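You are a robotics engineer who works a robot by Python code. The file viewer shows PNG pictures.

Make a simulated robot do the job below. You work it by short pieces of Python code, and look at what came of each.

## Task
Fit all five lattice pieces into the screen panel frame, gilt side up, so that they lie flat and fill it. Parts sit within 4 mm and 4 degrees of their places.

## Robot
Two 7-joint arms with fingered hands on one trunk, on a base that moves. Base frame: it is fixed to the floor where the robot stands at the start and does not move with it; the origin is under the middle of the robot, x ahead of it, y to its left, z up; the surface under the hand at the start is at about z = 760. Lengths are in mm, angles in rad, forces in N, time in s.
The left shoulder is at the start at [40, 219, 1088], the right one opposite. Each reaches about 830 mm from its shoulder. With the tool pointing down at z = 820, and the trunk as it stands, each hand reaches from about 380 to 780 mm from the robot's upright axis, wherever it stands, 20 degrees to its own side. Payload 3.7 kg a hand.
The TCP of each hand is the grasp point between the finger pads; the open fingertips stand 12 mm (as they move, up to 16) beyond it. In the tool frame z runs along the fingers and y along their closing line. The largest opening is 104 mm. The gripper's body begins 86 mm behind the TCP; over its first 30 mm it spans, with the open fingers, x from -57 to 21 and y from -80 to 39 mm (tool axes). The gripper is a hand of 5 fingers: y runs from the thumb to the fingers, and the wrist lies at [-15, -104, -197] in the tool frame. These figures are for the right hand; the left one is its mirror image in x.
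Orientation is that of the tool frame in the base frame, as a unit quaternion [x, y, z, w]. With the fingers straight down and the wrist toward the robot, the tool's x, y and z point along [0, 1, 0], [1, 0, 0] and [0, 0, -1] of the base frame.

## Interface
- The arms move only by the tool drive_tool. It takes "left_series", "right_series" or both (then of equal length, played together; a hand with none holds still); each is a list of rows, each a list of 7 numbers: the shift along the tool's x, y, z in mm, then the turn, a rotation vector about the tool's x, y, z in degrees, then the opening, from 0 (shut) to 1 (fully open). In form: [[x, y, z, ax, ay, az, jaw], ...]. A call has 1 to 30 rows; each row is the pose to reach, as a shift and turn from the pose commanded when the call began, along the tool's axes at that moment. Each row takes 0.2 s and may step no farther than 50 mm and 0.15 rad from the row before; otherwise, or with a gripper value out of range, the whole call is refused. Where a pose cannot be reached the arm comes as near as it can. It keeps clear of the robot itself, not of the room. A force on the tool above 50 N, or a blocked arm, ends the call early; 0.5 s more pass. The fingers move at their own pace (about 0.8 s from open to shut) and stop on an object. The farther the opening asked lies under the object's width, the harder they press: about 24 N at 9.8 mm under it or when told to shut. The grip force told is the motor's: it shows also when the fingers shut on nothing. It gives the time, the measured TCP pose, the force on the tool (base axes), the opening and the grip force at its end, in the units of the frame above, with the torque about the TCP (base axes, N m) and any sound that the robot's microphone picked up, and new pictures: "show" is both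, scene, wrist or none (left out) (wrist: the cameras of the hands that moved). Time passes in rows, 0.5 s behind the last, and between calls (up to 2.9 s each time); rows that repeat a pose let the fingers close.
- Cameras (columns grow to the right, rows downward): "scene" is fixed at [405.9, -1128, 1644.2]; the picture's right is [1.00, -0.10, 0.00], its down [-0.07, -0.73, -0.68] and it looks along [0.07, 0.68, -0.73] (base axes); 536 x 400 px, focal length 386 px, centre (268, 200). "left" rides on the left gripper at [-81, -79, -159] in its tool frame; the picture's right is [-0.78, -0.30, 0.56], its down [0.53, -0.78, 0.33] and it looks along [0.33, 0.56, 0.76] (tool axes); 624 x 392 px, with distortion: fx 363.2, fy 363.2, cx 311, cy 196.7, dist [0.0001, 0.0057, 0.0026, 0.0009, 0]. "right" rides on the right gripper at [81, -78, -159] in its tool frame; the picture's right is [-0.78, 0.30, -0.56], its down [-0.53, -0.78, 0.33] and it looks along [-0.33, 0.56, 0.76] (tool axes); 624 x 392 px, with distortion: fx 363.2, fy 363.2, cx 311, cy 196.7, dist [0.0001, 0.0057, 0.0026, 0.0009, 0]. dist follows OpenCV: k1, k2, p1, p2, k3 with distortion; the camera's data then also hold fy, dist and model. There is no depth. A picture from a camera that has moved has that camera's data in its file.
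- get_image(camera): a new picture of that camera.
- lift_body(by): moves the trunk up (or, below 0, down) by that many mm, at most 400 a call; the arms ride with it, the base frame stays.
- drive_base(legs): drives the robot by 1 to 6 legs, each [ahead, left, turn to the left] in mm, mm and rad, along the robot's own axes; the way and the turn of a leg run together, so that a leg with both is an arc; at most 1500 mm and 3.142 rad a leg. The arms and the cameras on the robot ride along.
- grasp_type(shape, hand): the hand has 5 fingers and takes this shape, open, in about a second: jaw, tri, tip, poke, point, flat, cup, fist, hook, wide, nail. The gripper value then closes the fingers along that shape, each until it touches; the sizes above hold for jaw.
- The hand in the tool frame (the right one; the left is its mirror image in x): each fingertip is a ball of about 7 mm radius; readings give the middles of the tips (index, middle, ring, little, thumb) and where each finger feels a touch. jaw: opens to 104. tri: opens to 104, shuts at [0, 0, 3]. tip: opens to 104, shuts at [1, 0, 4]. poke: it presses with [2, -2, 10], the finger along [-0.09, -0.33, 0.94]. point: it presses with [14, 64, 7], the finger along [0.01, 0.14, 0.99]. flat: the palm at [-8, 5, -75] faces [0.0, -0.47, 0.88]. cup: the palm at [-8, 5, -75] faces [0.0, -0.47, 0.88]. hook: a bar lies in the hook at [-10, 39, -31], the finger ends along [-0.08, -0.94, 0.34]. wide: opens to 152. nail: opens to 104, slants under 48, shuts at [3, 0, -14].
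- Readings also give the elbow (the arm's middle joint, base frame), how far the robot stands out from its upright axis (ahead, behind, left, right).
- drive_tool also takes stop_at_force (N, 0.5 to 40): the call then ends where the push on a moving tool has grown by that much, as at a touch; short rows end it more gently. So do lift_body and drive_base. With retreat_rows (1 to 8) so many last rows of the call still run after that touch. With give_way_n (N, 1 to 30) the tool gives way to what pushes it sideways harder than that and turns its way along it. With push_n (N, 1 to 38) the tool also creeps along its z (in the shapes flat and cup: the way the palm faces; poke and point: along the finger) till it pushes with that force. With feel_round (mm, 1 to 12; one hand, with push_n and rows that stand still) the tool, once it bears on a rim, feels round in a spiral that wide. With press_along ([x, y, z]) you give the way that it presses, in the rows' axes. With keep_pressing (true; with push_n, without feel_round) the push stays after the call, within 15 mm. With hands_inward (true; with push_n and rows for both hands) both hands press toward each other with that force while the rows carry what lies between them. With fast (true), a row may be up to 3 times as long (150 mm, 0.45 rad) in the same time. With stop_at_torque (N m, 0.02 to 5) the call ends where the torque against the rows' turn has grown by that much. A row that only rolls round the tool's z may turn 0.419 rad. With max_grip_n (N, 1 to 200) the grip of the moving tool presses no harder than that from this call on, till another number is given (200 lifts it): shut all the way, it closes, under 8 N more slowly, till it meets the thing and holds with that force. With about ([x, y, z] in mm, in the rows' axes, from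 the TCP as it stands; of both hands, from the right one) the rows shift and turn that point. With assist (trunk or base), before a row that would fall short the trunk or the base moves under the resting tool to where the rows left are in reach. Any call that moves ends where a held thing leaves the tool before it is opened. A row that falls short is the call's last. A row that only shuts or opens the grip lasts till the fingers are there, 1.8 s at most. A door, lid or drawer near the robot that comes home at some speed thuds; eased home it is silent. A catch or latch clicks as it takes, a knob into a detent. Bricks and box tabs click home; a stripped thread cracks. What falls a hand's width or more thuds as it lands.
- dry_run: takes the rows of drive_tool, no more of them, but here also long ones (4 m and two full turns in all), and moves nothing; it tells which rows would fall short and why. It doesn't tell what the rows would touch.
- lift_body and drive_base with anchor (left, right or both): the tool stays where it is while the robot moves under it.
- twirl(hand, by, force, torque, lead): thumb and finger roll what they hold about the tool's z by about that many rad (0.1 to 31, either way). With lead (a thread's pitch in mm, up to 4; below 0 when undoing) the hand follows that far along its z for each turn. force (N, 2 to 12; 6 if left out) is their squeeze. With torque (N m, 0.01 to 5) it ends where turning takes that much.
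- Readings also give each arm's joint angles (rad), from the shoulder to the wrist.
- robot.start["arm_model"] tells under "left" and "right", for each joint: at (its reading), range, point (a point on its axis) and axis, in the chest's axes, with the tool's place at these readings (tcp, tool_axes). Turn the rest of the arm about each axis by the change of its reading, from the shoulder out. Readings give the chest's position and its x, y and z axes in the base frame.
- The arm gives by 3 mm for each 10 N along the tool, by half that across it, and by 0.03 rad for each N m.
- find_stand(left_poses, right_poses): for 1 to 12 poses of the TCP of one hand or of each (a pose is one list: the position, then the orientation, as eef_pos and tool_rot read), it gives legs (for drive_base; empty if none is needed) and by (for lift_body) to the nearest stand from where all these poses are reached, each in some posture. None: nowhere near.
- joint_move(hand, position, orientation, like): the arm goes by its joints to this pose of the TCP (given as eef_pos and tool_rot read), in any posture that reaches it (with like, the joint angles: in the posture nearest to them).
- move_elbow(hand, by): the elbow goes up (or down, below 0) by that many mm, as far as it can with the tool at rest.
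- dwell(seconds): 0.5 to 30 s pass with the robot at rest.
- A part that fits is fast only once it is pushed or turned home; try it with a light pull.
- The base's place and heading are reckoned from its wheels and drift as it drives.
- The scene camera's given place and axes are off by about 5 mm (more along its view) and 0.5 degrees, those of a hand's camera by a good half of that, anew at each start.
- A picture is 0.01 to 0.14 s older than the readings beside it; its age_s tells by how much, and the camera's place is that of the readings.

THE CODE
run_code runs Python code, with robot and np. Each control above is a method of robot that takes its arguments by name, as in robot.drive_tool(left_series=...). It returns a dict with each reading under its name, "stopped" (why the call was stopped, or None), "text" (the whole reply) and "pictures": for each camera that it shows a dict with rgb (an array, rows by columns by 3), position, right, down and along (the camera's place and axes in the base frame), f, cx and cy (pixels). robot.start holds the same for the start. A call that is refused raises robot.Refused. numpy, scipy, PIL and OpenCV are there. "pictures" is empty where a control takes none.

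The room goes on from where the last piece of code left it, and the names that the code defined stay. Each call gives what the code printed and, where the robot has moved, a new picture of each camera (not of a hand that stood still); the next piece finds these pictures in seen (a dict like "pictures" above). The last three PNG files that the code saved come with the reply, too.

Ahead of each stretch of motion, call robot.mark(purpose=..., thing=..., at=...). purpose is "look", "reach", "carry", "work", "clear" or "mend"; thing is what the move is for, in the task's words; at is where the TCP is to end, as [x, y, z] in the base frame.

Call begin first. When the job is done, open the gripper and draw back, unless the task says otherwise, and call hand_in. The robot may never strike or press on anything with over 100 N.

Request:
begin()

```text
The code runs in /workdir/runs/start0.
time: 0.0
left_eef_pos: [517.4, -6.3, 1043.2]
left_tool_rot: [0.707, 0.707, 0.0, -0.001]
left_ft_force: [0.0, 0.2, 0.1]
left_moment: [-0.01, 0.02, 0.06]
left_finger_gap: 103.4
left_finger_force: 0.0
left_shape: jaw
left_fingertips: [[-5.7, 58.3, 3.6], [11.1, 58.5, 4.0], [28.2, 60.6, -0.9], [43.5, 56.1, -17.8], [0.6, -59.3, 2.4]]
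left_joint angles: [1.728, 0.248, -1.267, 1.602, -2.044, 1.74, -1.901]
left_elbow: [347.5, 280.7, 1144.1]
right_eef_pos: [354.8, -380.0, 1086.3]
right_tool_rot: [0.708, 0.706, 0.0, -0.001]
right_ft_force: [0.2, 0.2, -0.1]
right_moment: [0.02, -0.01, 0.01]
right_finger_gap: 103.5
right_finger_force: 0.0
right_shape: jaw
right_fingertips: [[5.8, 57.5, 2.2], [-11.0, 60.0, 3.7], [-28.1, 59.1, -0.1], [-42.7, 58.1, -18.9], [-0.1, -58.8, 2.1]]
right_joint angles: [1.011, 1.386, -0.138, 2.108, 1.538, -1.859, 0.578]
right_elbow: [103.0, -531.6, 1071.1]
trunk travel left (down, up): [-325.0, 146.0]
robot x, y, heading: [0.2, -0.1, -0.002]
stands out: [594.0, 387.0, 343.0, 604.0]
chest position: [2.2, -2.0, 1087.5]
chest axes: [[1.0, 0.0, -0.0014], [0.0, 1.0, 0.0018], [0.0014, -0.0018, 1.0]]
at 0 s; pictures: scene, right, left
```

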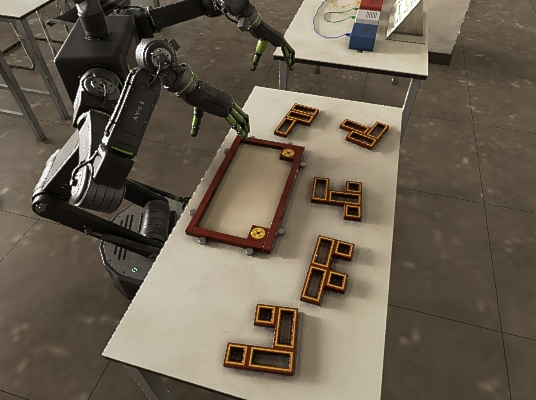

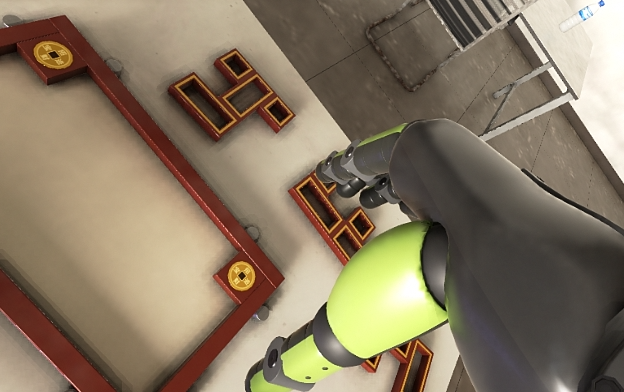

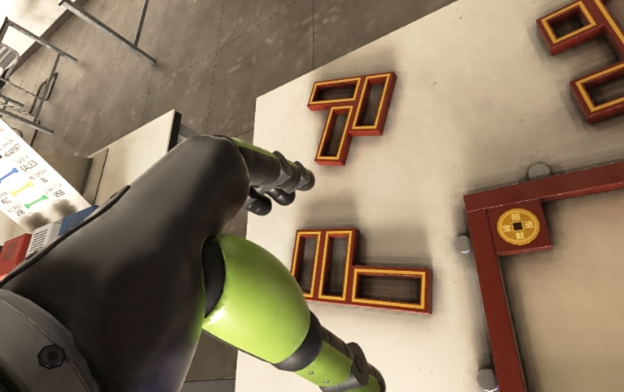

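```python
import cv2, numpy as np, json
from PIL import Image
S=robot.start
print(S.keys())
P=S['pictures']
for k,v in P.items():
    print(k,{a:(b if a!='rgb' else b.shape) for a,b in v.items()})
print(S['arm_model'])
for k in P:
    im=Image.fromarray(P[k]['rgb']); im.resize((im.width*3,im.height*3),Image.LANCZOS).save(f'{k}_big.png')
```

```text
dict_keys(['stopped', 'text', 'time', 'left_eef_pos', 'left_tool_rot', 'left_ft_force', 'left_moment', 'left_finger_gap', 'left_finger_force', 'left_shape', 'left_fingertips', 'left_joint angles', 'left_elbow', 'right_eef_pos', 'right_tool_rot', 'right_ft_force', 'right_moment', 'right_finger_gap', 'right_finger_force', 'right_shape', 'right_fingertips', 'right_joint angles', 'right_elbow', 'trunk travel left (down, up)', 'robot x, y, heading', 'stands out', 'chest position', 'chest axes', 'pictures', 'arm_model'])
scene {'position': array([  405.9, -1128. ,  1644.2]), 'right': array([ 0.9953, -0.0966,  0.    ]), 'down': array([-0.071 , -0.7312, -0.6784]), 'along': array([ 0.0655,  0.6752, -0.7347]), 'f': 385.6, 'cx': 268.0, 'cy': 200.0, 'age_s': 0.078, 'rgb': (400, 536, 3)}
right {'position': array([ 278.4, -299.3, 1246.5]), 'right': array([ 0.2965, -0.7768,  0.5557]), 'down': array([-0.7767, -0.5347, -0.3331]), 'along': array([ 0.5558, -0.3329, -0.7618]), 'f': 363.2, 'cx': 311.0, 'cy': 196.7, 'fy': 363.2, 'dist': array([0.0001, 0.0057, 0.0026, 0.0009, 0.    ]), 'model': 'radial', 'age_s': 0.039, 'rgb': (392, 624, 3)}
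left {'position': array([ 439.2,  -87.8, 1202.5]), 'right': array([-0.2963, -0.7752, -0.558 ]), 'down': array([-0.7774,  0.5351, -0.3305]), 'along': array([ 0.5548,  0.3359, -0.7611]), 'f': 363.2, 'cx': 311.0, 'cy': 196.7, 'fy': 363.2, 'dist': array([0.0001, 0.0057, 0.0026, 0.0009, 0.    ]), 'model': 'radial', 'age_s': 0.048, 'rgb': (392, 624, 3)}
{'left': {'at': [1.72857, 0.24853, -1.26728, 1.60291, -2.04413, 1.73957, -1.90049], 'range': [[-1.15192, 2.96706], [-0.40143, 2.56563], [-2.56563, 2.56563], [0.03491, 2.51327], [-2.86234, 2.86234], [-2.00713, 2.00713], [-3.00197, 3.00197]], 'point': [[38.5, 152.6, 0.4], [38.5, 221.1, 0.2], [129.6, 244.6, 14.8], [345.8, 280.7, 55.5], [379.4, 197.8, 89.6], [410.0, 12.2, 155.1], [443.2, 12.1, 111.2]], 'axis': [[0.0, -1.0, 0.0018], [-0.1585, 0.0018, 0.9874], [-0.957, -0.2462, -0.1532], [0.2239, -0.2914, -0.93], [-0.1536, 0.9318, -0.329], [0.7546, 0.3255, 0.5698], [-0.6031, 0.002, 0.7976]], 'slides': [False, False, False, False, False, False, False], 'tcp': [514.8, -3.3, -41.9], 'tool_axes': [[-0.0002, 1.0, -0.0027], [1.0, 0.0002, 0.0016], [0.0016, -0.0027, -1.0]]}, 'right': {'at': [1.01037, 1.38579, -0.13736, 2.10801, 1.53746, -1.85825, 0.57788], 'range': [[-1.15192, 2.96706], [-0.40143, 2.56563], [-2.56563, 2.56563], [0.03491, 2.51327], [-2.86234, 2.86234], [-2.00713, 2.00713], [-3.00197, 3.00197]], 'point': [[38.5, -148.6, 0.9], [38.5, -217.1, 1.0], [53.4, -310.7, -8.1], [100.8, -528.5, -14.0], [154.0, -495.8, 58.7], [247.5, -391.1, 199.9], [280.7, -391.2, 156.0]], 'axis': [[0.0, -1.0, 0.0018], [-0.5304, -0.0016, -0.8478], [0.1559, -0.9831, -0.0957], [-0.7529, -0.181, 0.6328], [0.4696, 0.5259, 0.7091], [0.4358, -0.8366, 0.3319], [0.6031, -0.0023, -0.7976]], 'slides': [False, False, False, False, False, False, False], 'tcp': [352.3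, -376.6, 2.8], 'tool_axes': [[0.0, 1.0, -0.0029], [1.0, 0.0, 0.0017], [0.0017, -0.0029, -1.0]]}}
at 0 s; pictures: scene_big.png, right_big.png, left_big.png
```

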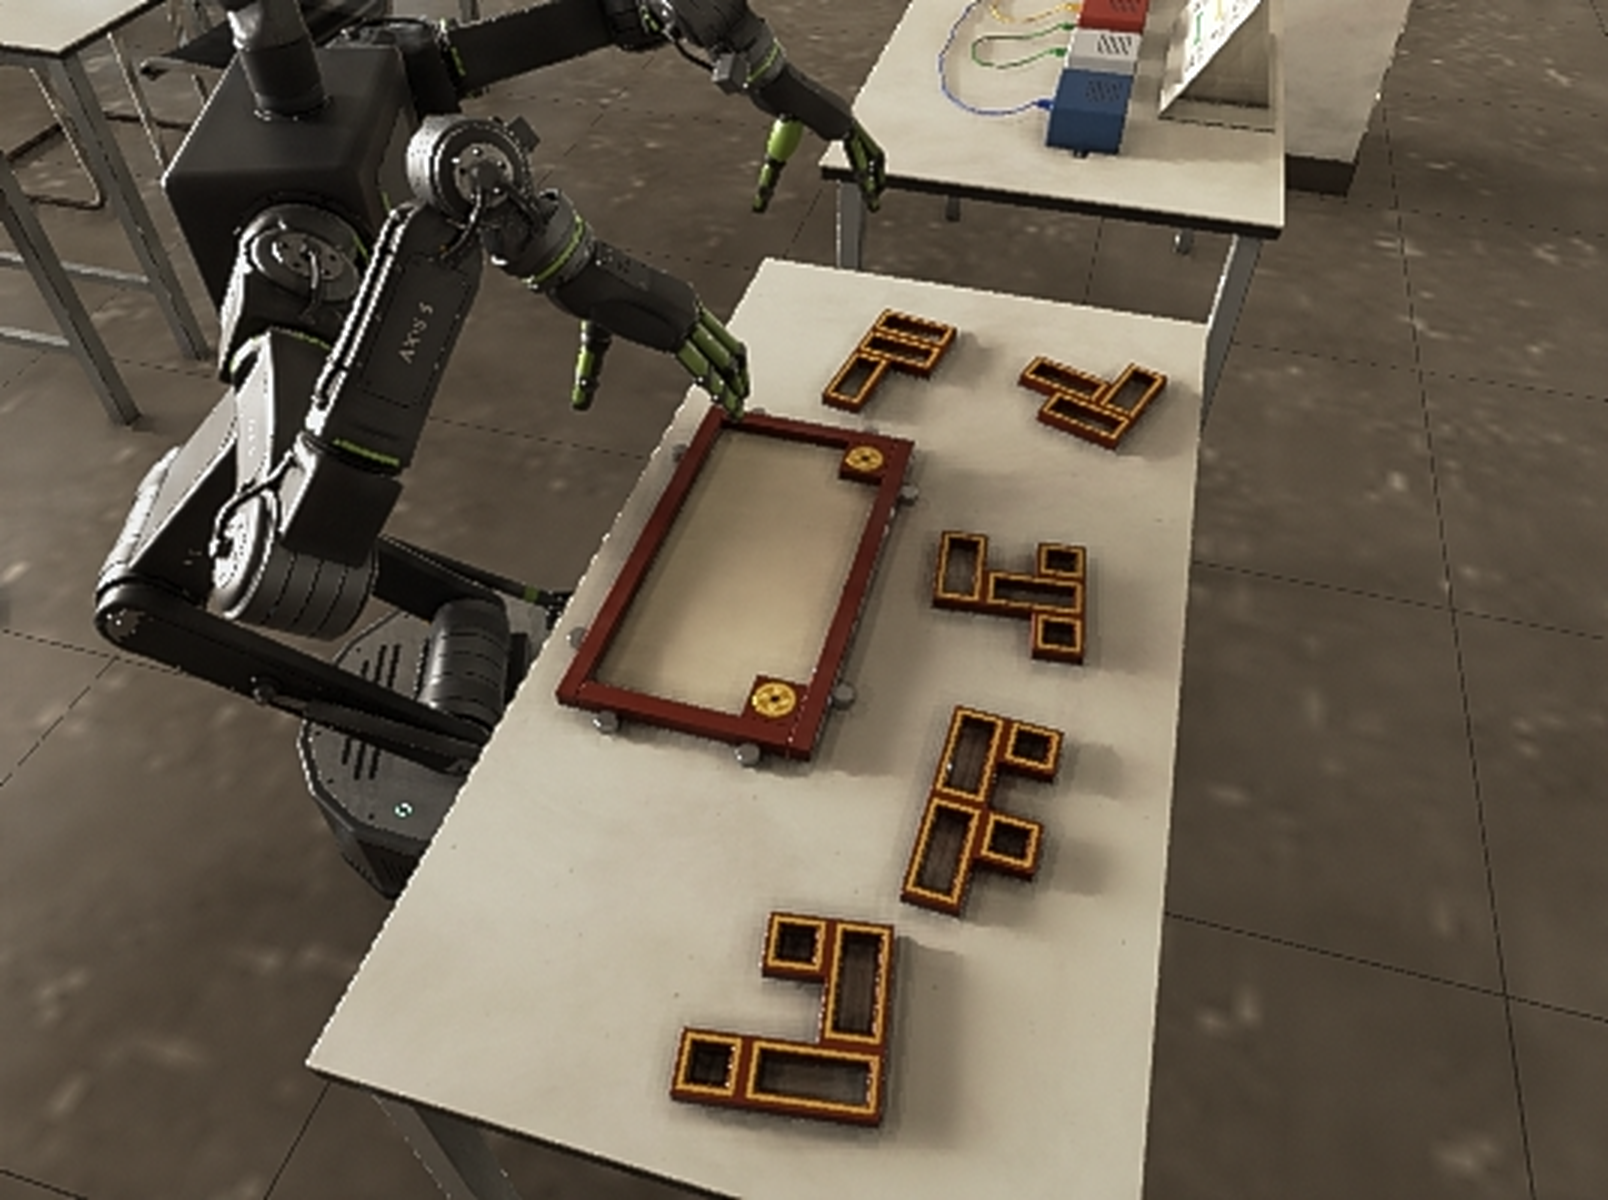

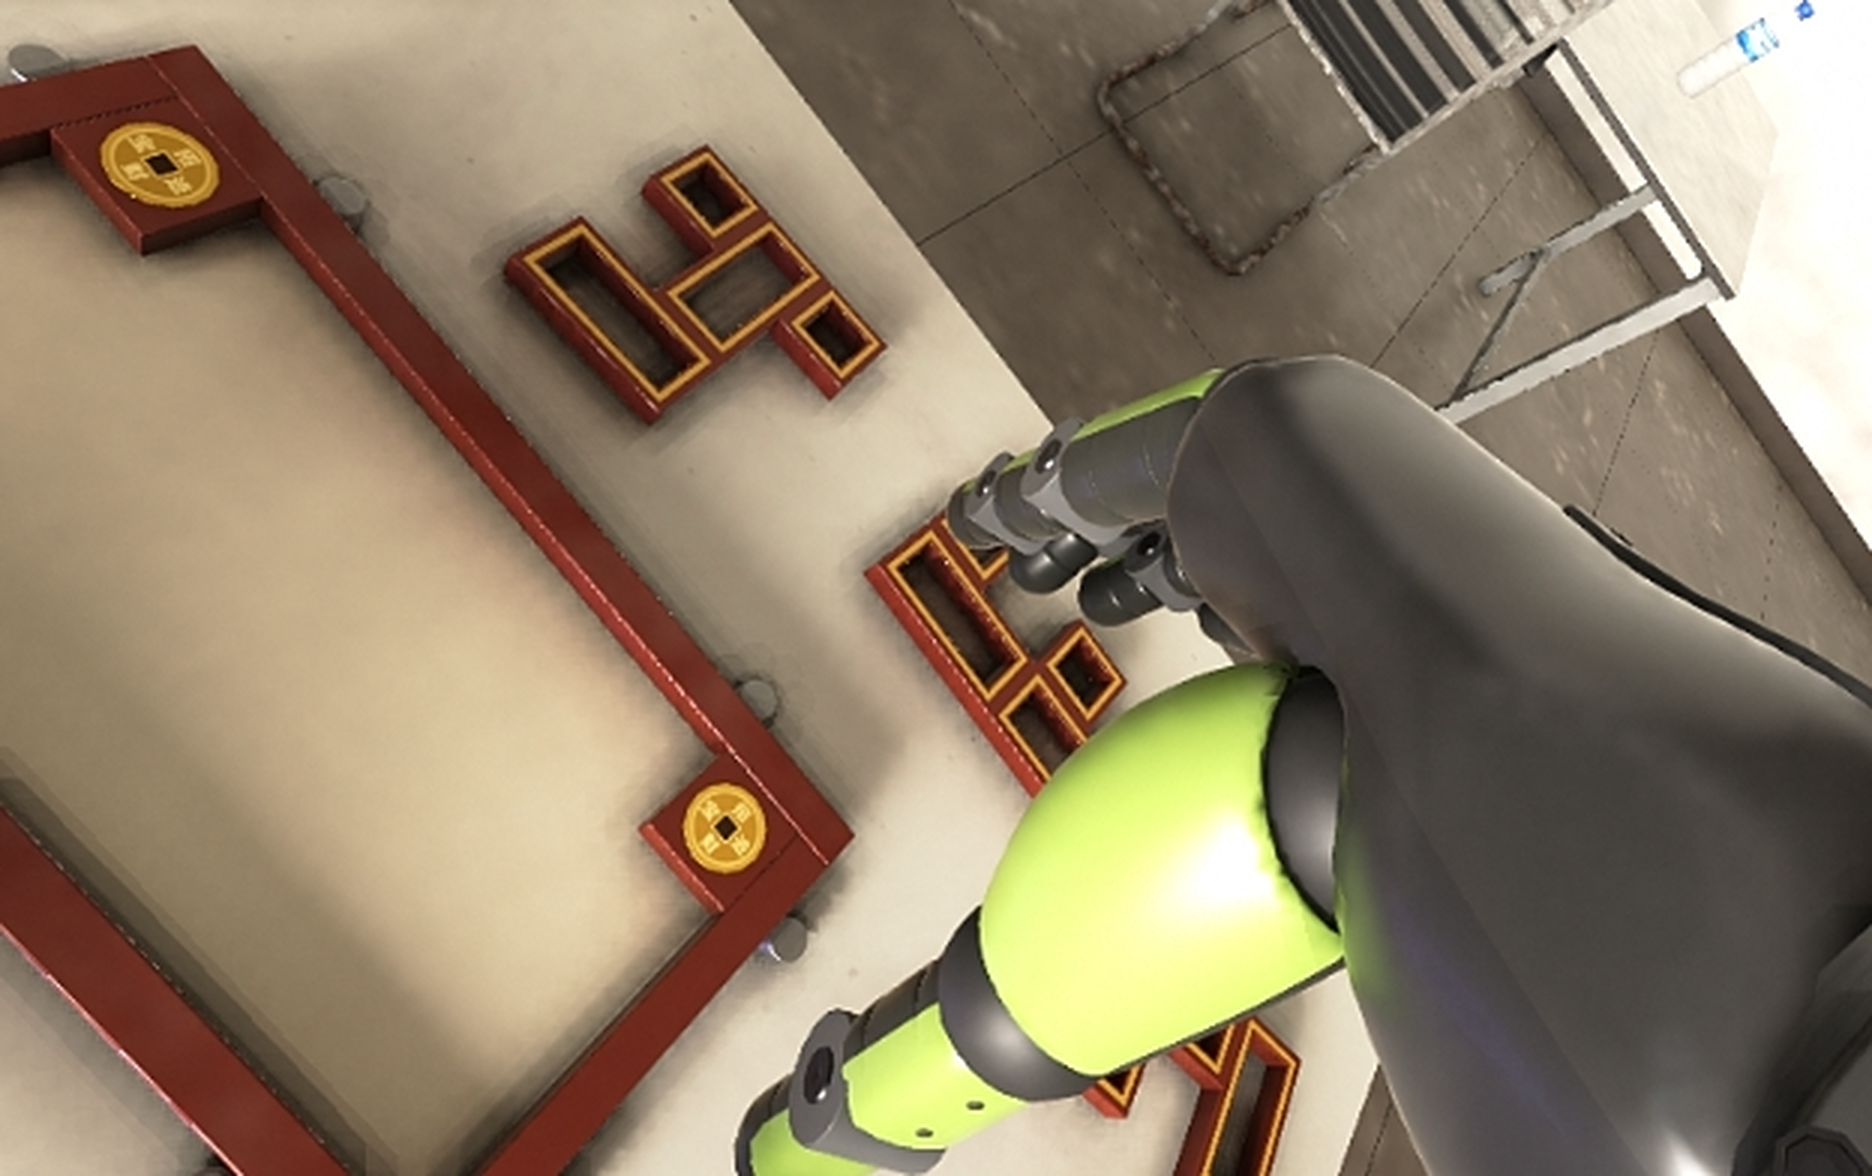

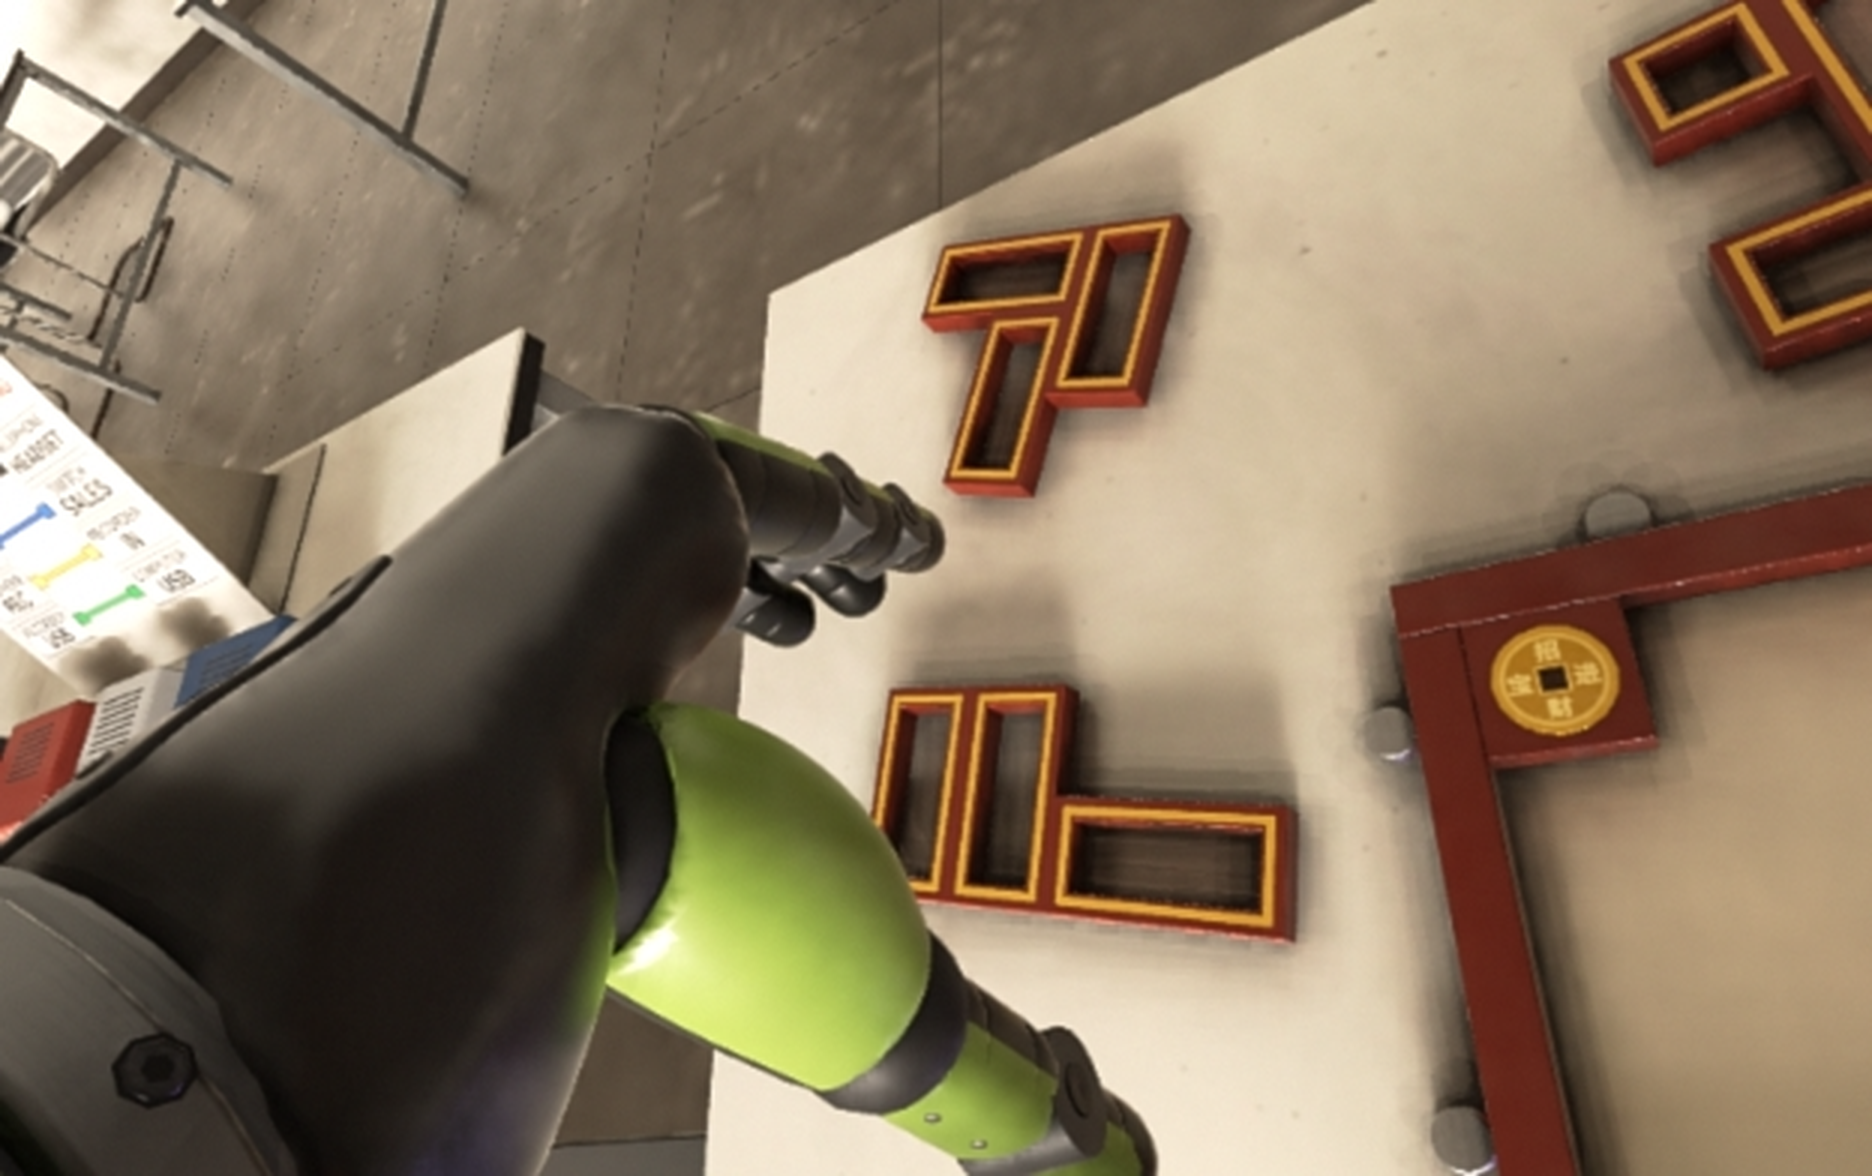

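```python
def proj(cam,X):
    X=np.asarray(X,float); d=X-cam['position']
    x=d@cam['right']; y=d@cam['down']; z=d@cam['along']
    x=x/z;y=y/z
    if 'dist' in cam:
        k1,k2,p1,p2,k3=cam['dist']; r2=x*x+y*y
        rad=1+k1*r2+k2*r2**2+k3*r2**3
        x,y=x*rad+2*p1*x*y+p2*(r2+2*x*x), y*rad+p1*(r2+2*y*y)+2*p2*x*y
    return np.stack([cam['f']*x+cam['cx'],cam.get('fy',cam['f'])*y+cam['cy']],-1)
def ray(cam,uv):
    uv=np.asarray(uv,float)
    x=(uv[...,0]-cam['cx'])/cam['f']; y=(uv[...,1]-cam['cy'])/cam['f']
    if 'dist' in cam:
        k1,k2,p1,p2,k3=cam['dist']; x0,y0=x.copy(),y.copy()
        for _ in range(8):
            r2=x*x+y*y; rad=1+k1*r2+k2*r2**2+k3*r2**3
            x,y=(x0-2*p1*x*y-p2*(r2+2*x*x))/rad,(y0-p1*(r2+2*y*y)-2*p2*x*y)/rad
    d=x[...,None]*cam['right']+y[...,None]*cam['down']+cam['along']
    return d/np.linalg.norm(d,axis=-1,keepdims=True)
def hit(cam,uv,z):
    d=ray(cam,uv); t=(z-cam['position'][2])/d[...,2]
    return cam['position']+t[...,None]*d
def top(cam,z,xr=(200,850),yr=(-750,450),s=1.5,grid=50):
    # image: up = +x, left = +y
    W=int((yr[1]-yr[0])*s);H=int((xr[1]-xr[0])*s)
    Y=yr[1]-(np.arange(W)+.5)/s; X=xr[1]-(np.arange(H)+.5)/s
    XX,YY=np.meshgrid(X,Y,indexing='ij')
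    pts=np.stack([XX,YY,np.full_like(XX,z)],-1)
    uv=proj(cam,pts).astype(np.float32)
    im=cv2.remap(cam['rgb'],uv[...,0],uv[...,1],cv2.INTER_CUBIC)
    im[((pts-cam['position'])@cam['along'])<=0]=0
    im=np.ascontiguousarray(im)
    if grid:
        for x in np.arange(np.ceil(xr[0]/grid)*grid,xr[1],grid):
            r=int((xr[1]-x)*s); cv2.line(im,(0,r),(12,r),(0,0,255),1); cv2.putText(im,str(int(x)),(14,r+4),0,.4,(0,0,255),1)
            for y in np.arange(np.ceil(yr[0]/grid)*grid,yr[1],grid):
                c=int((yr[1]-y)*s); cv2.drawMarker(im,(c,r),(0,200,255),cv2.MARKER_CROSS,5,1)
        for y in np.arange(np.ceil(yr[0]/grid)*grid,yr[1],grid):
            c=int((yr[1]-y)*s); cv2.putText(im,str(int(y)),(c-12,12),0,.4,(0,0,255),1)
    return im
for k in P: Image.fromarray(top(P[k],780)).save(f'top_{k}.png')
```

```text
at 0 s; pictures: top_scene.png, top_right.png, top_left.png
```

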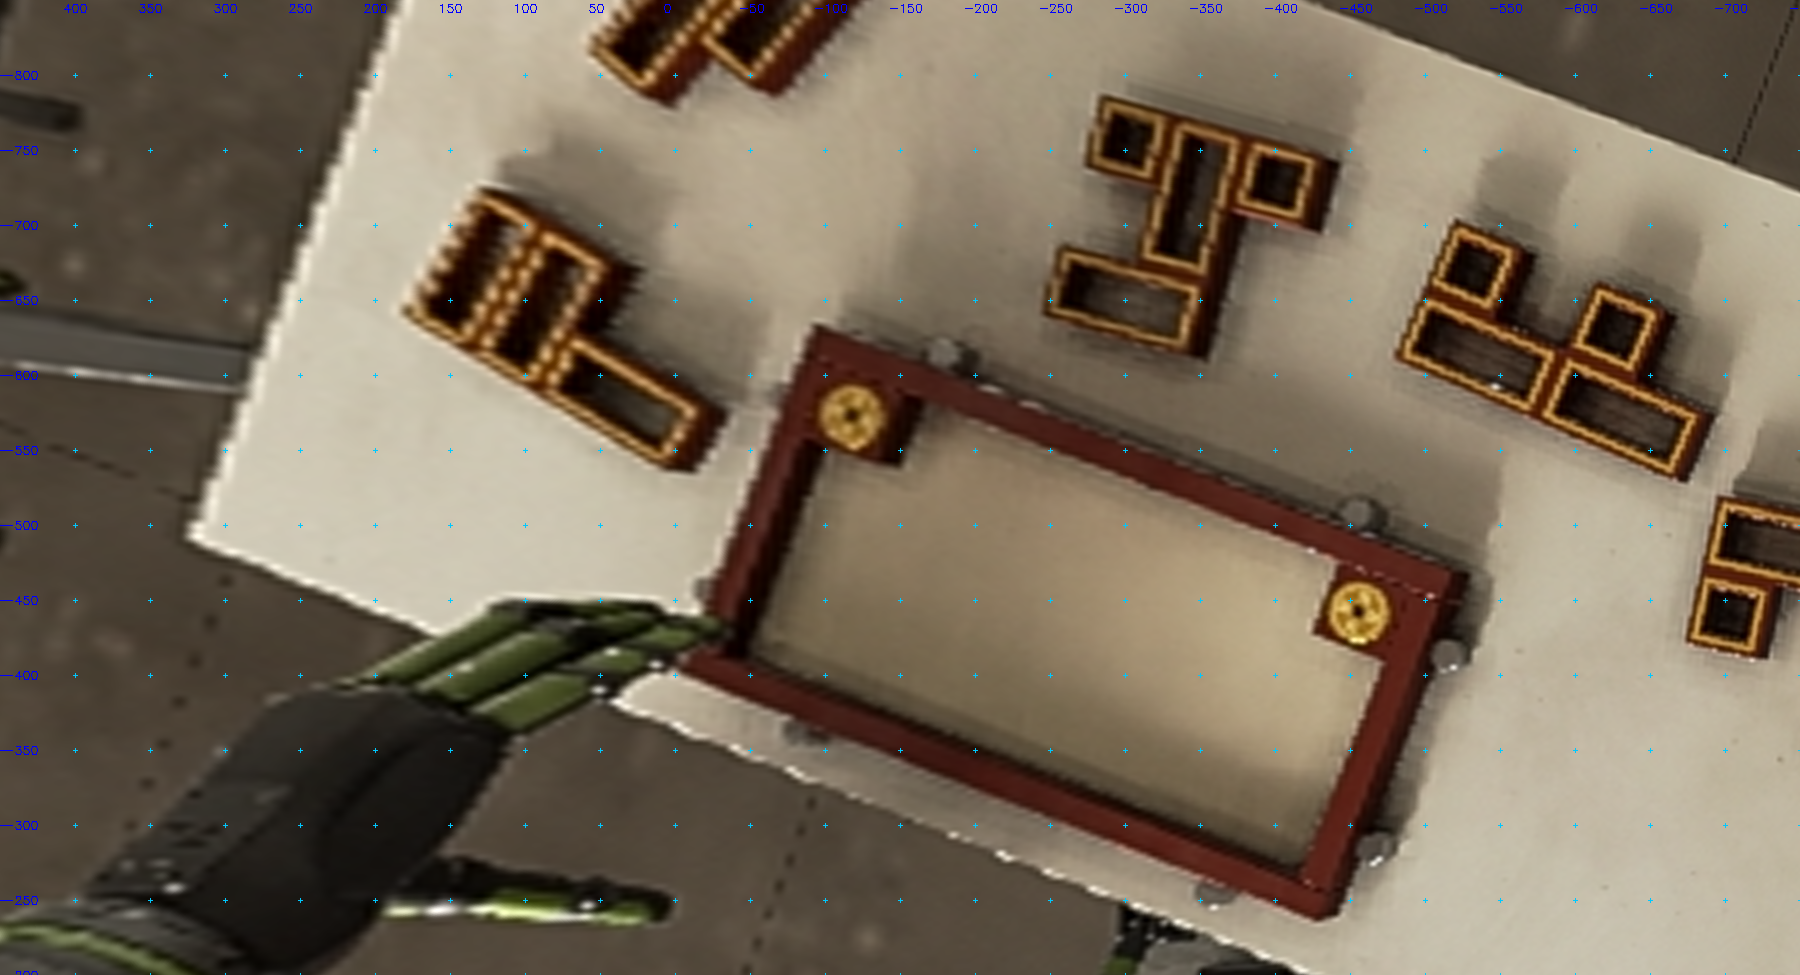

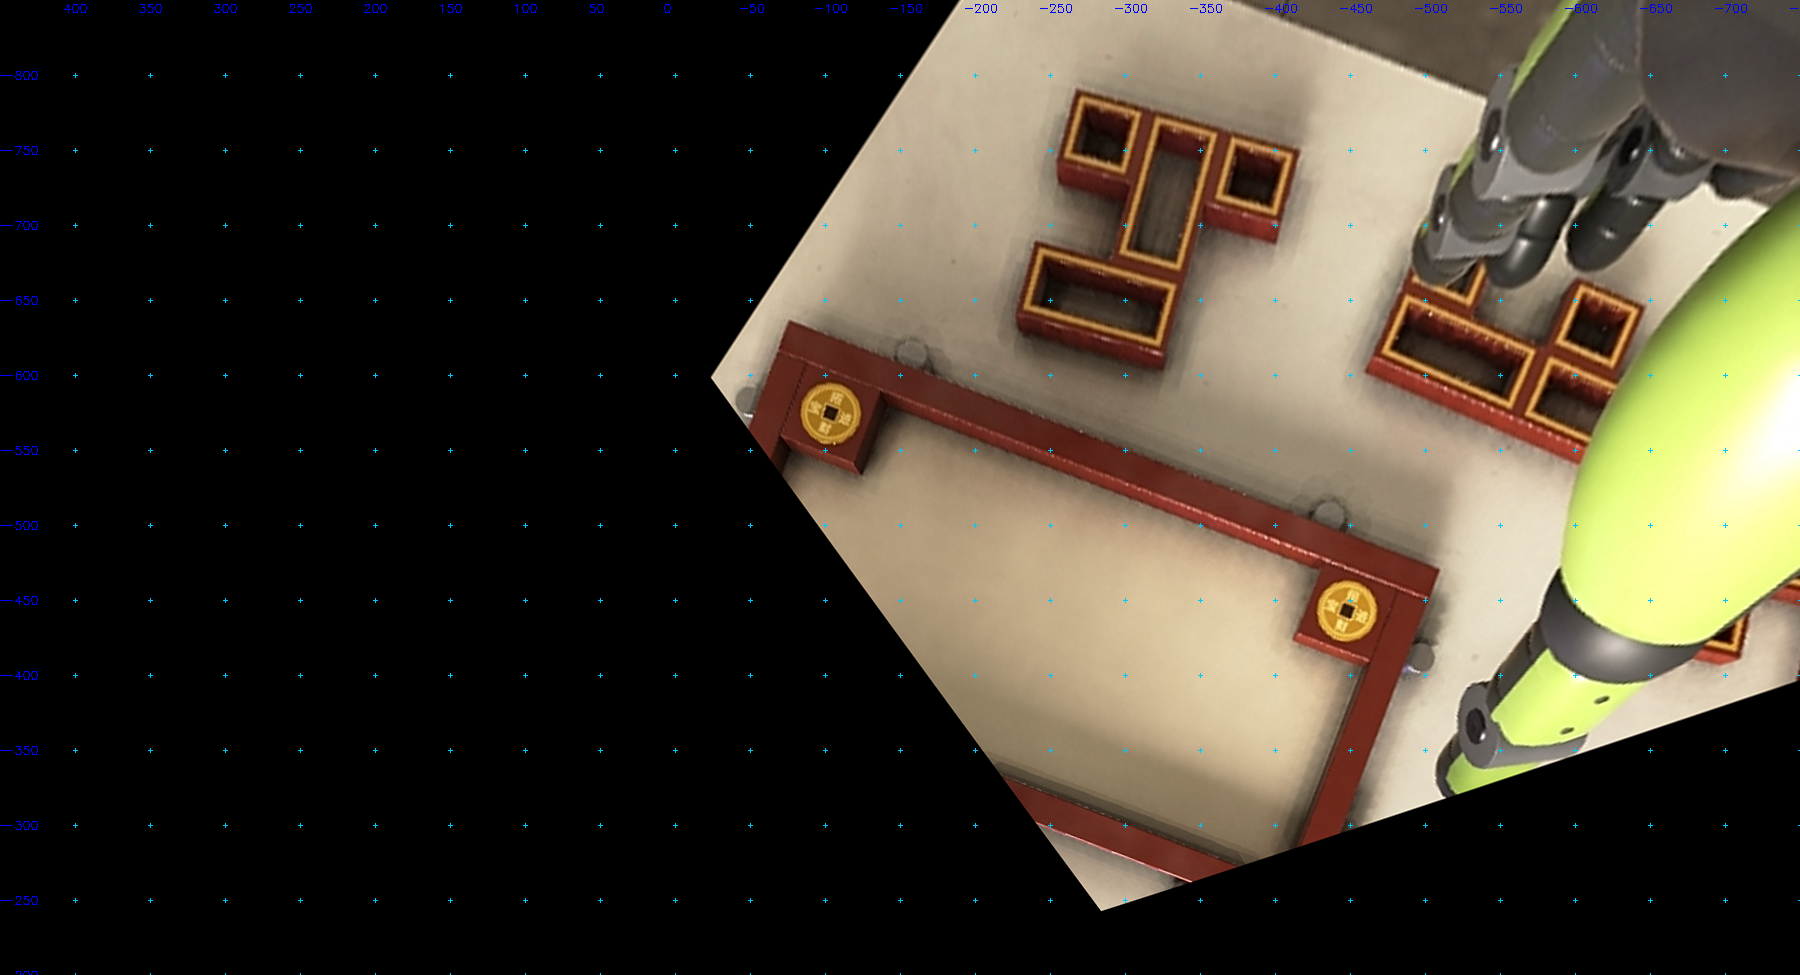

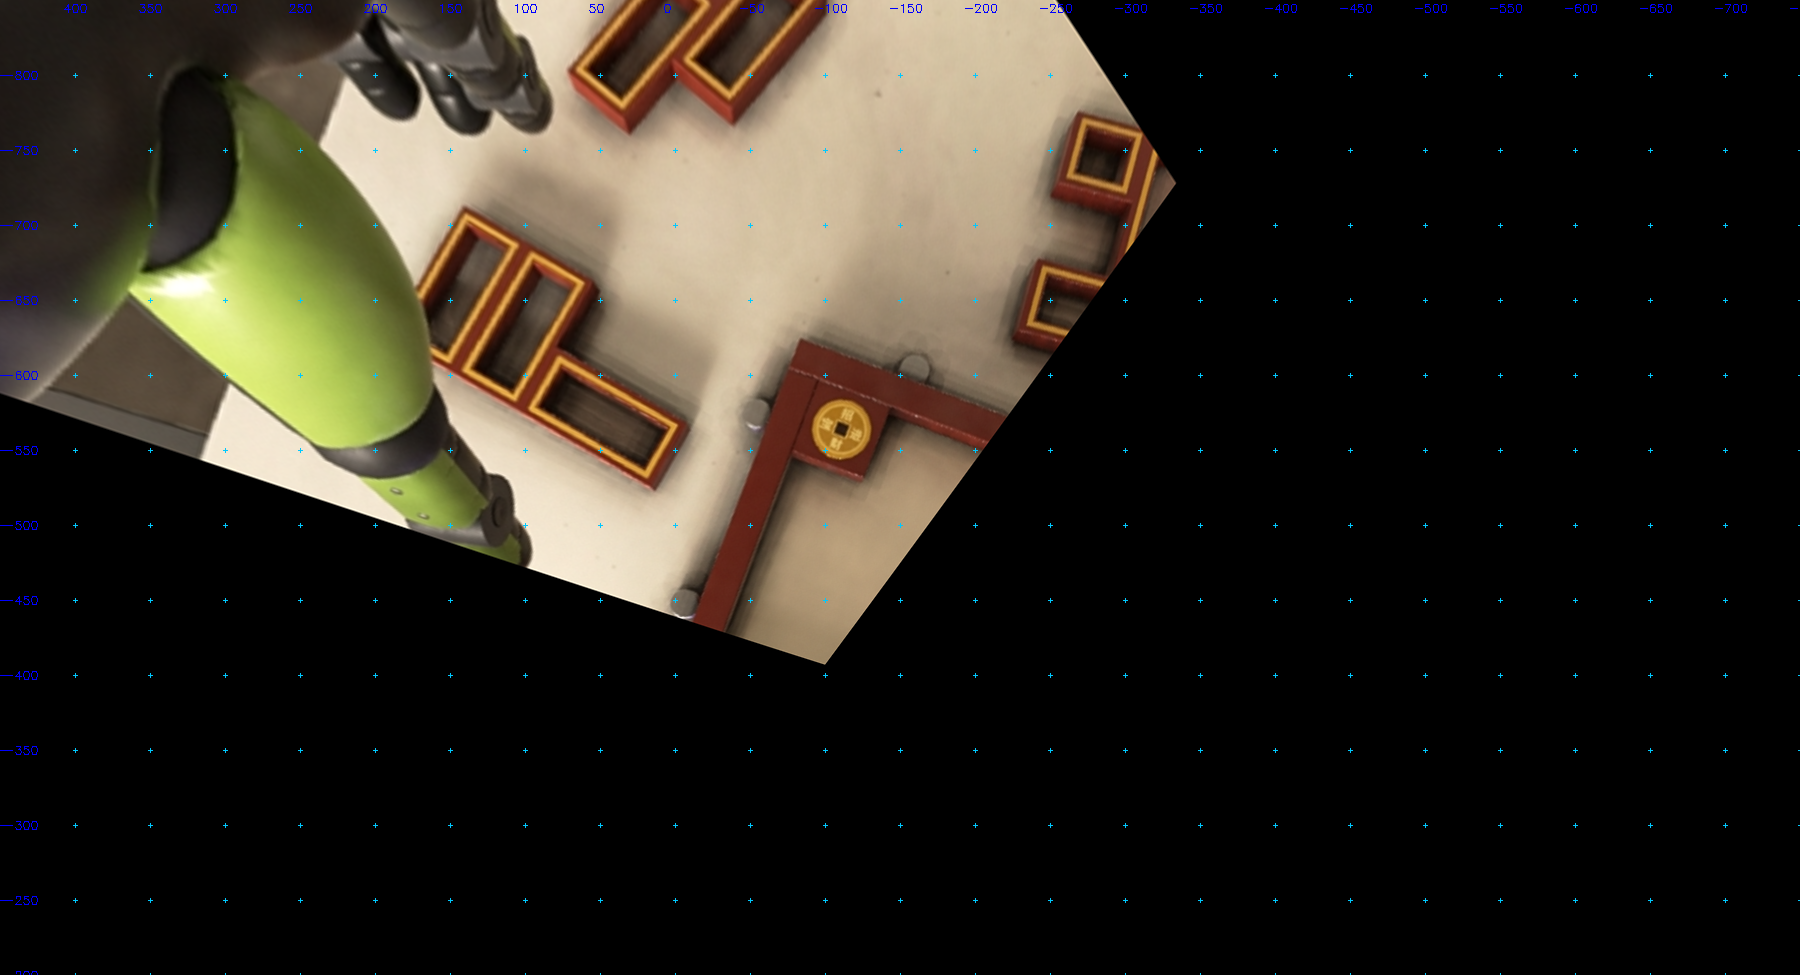

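```python
Image.fromarray(top(P['scene'],783,xr=(150,1000),yr=(-950,350),s=1.4)).save('top_scene.png')
Image.fromarray(top(P['left'],783,xr=(450,1000),yr=(-350,250),s=2)).save('top_left.png')
```

```text
at 0 s; pictures: top_scene.png, top_left.png
```

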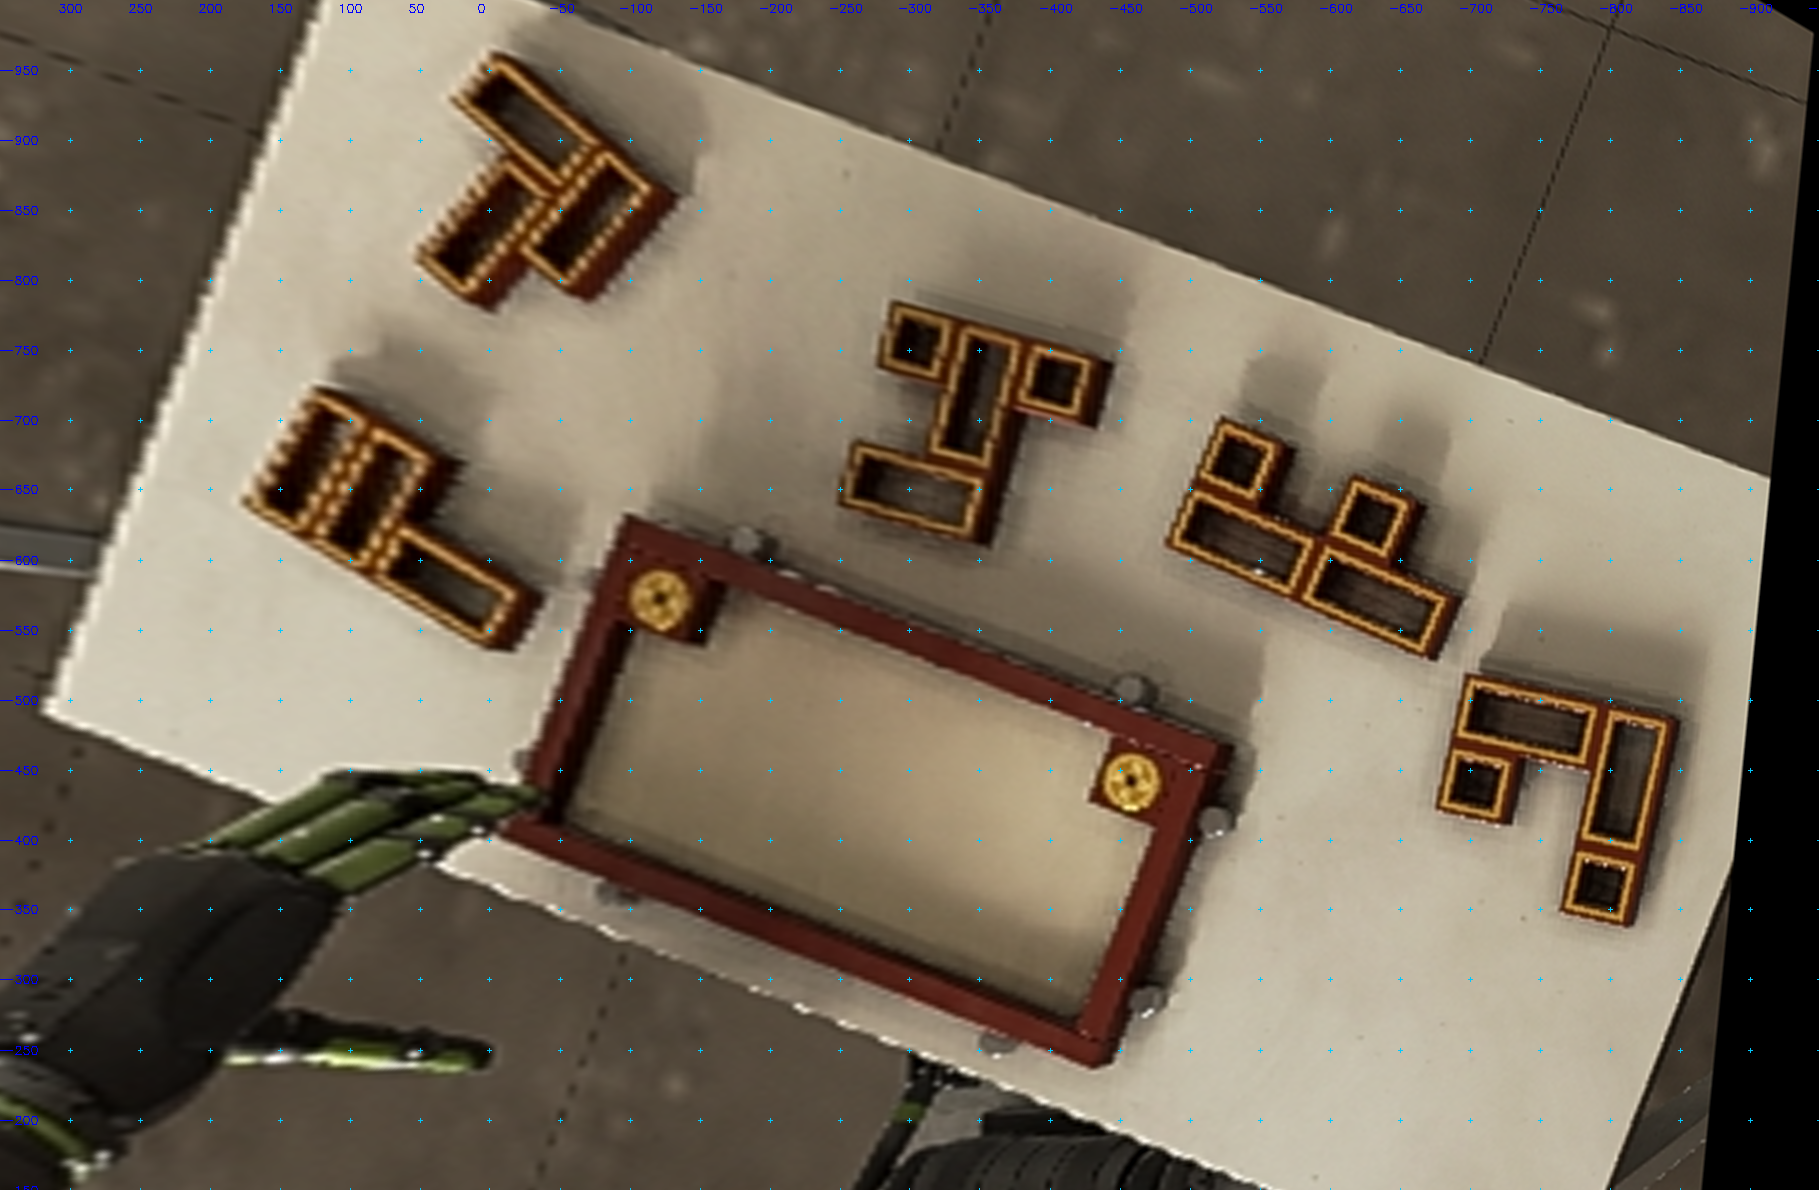

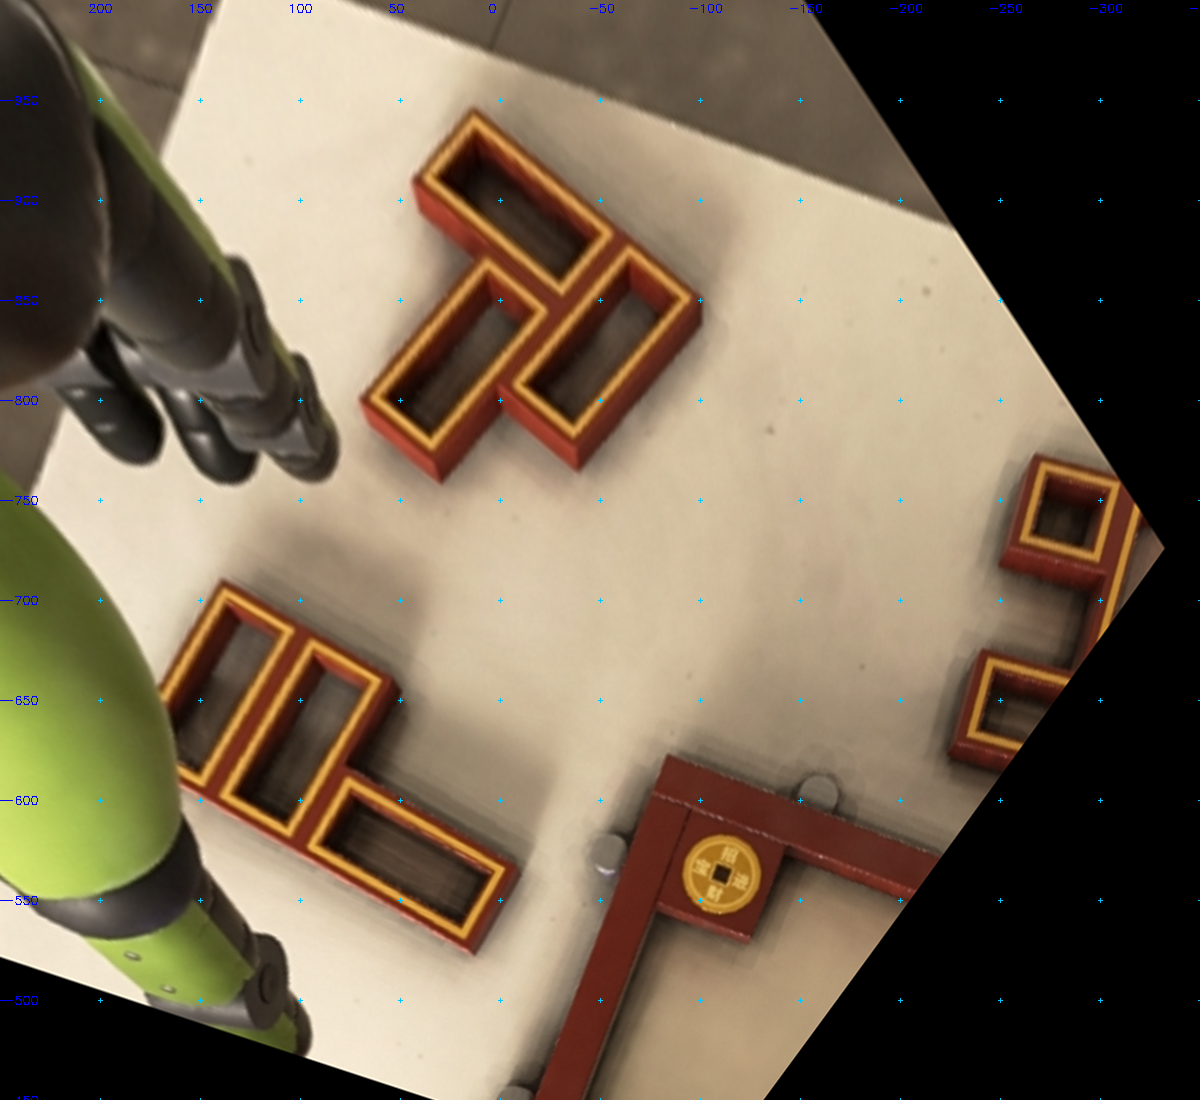

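```python
# windows per piece (lists of cells), local coords: u right, v up seen from above
WIN={'A':[[(0,0),(0,1)],[(1,0),(1,1)],[(2,0),(3,0)]],
     'B':[[(0,2),(1,2)],[(2,2),(2,1)],[(1,1),(1,0)]],
     'C':[[(0,2)],[(1,2),(1,1)],[(2,2)],[(0,0),(1,0)]],
     'D':[[(0,1)],[(2,1)],[(0,0),(1,0)],[(2,0),(3,0)]],
     'E':[[(0,2),(1,2)],[(2,2),(2,1)],[(2,0)],[(0,1)]]}
CELLS={k:[c for w in v for c in w] for k,v in WIN.items()}
board={(i,j) for i in range(8) for j in range(4)}-{(0,3),(7,3)}
def rotc(c,k):
    for _ in range(k%4): c=(-c[1],c[0])
    return c
plc={}
for n,cs in CELLS.items():
    plc[n]=[]
    for k in range(4):
        r=[rotc(c,k) for c in cs]
        for dx in range(-5,13):
            for dy in range(-5,9):
                s={(a+dx,b+dy) for a,b in r}
                if s<=board: plc[n].append((k,dx,dy,frozenset(s)))
sols=[]
def rec(free,left,cur):
    if not left: sols.append(dict(cur)); return
    c=min(free)
    for n in left:
        for p in plc[n]:
            if c in p[3] and p[3]<=free:
                cur[n]=p; rec(free-p[3],[m for m in left if m!=n],cur); del cur[n]
rec(board,list(CELLS),{})
for s in sols:
    print({n:p[:3] for n,p in s.items()})
    for j in range(3,-1,-1):
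        print(' '.join(next((n for n,p in s.items() if (i,j) in p[3]),'#') for i in range(8)))
def crop(cam,box,s=8):
    im=Image.fromarray(cam['rgb']).crop(box); return im.resize((im.width*s,im.height*s),Image.BICUBIC)
crop(P['right'],(160,40,305,150),10).save('a.png')
crop(P['left'],(280,60,450,320),5).save('b.png')
crop(P['right'],(190,215,300,330),10).save('c.png')
```

```text
{'E': (2, 2, 2), 'B': (1, 3, 1), 'A': (0, 3, 0), 'D': (2, 6, 3), 'C': (3, 5, 2)}
# B B D D D D #
E B B B D C D C
E B E A A C C C
E E E A A A A C
at 0 s; pictures: a.png, b.png, c.png
```

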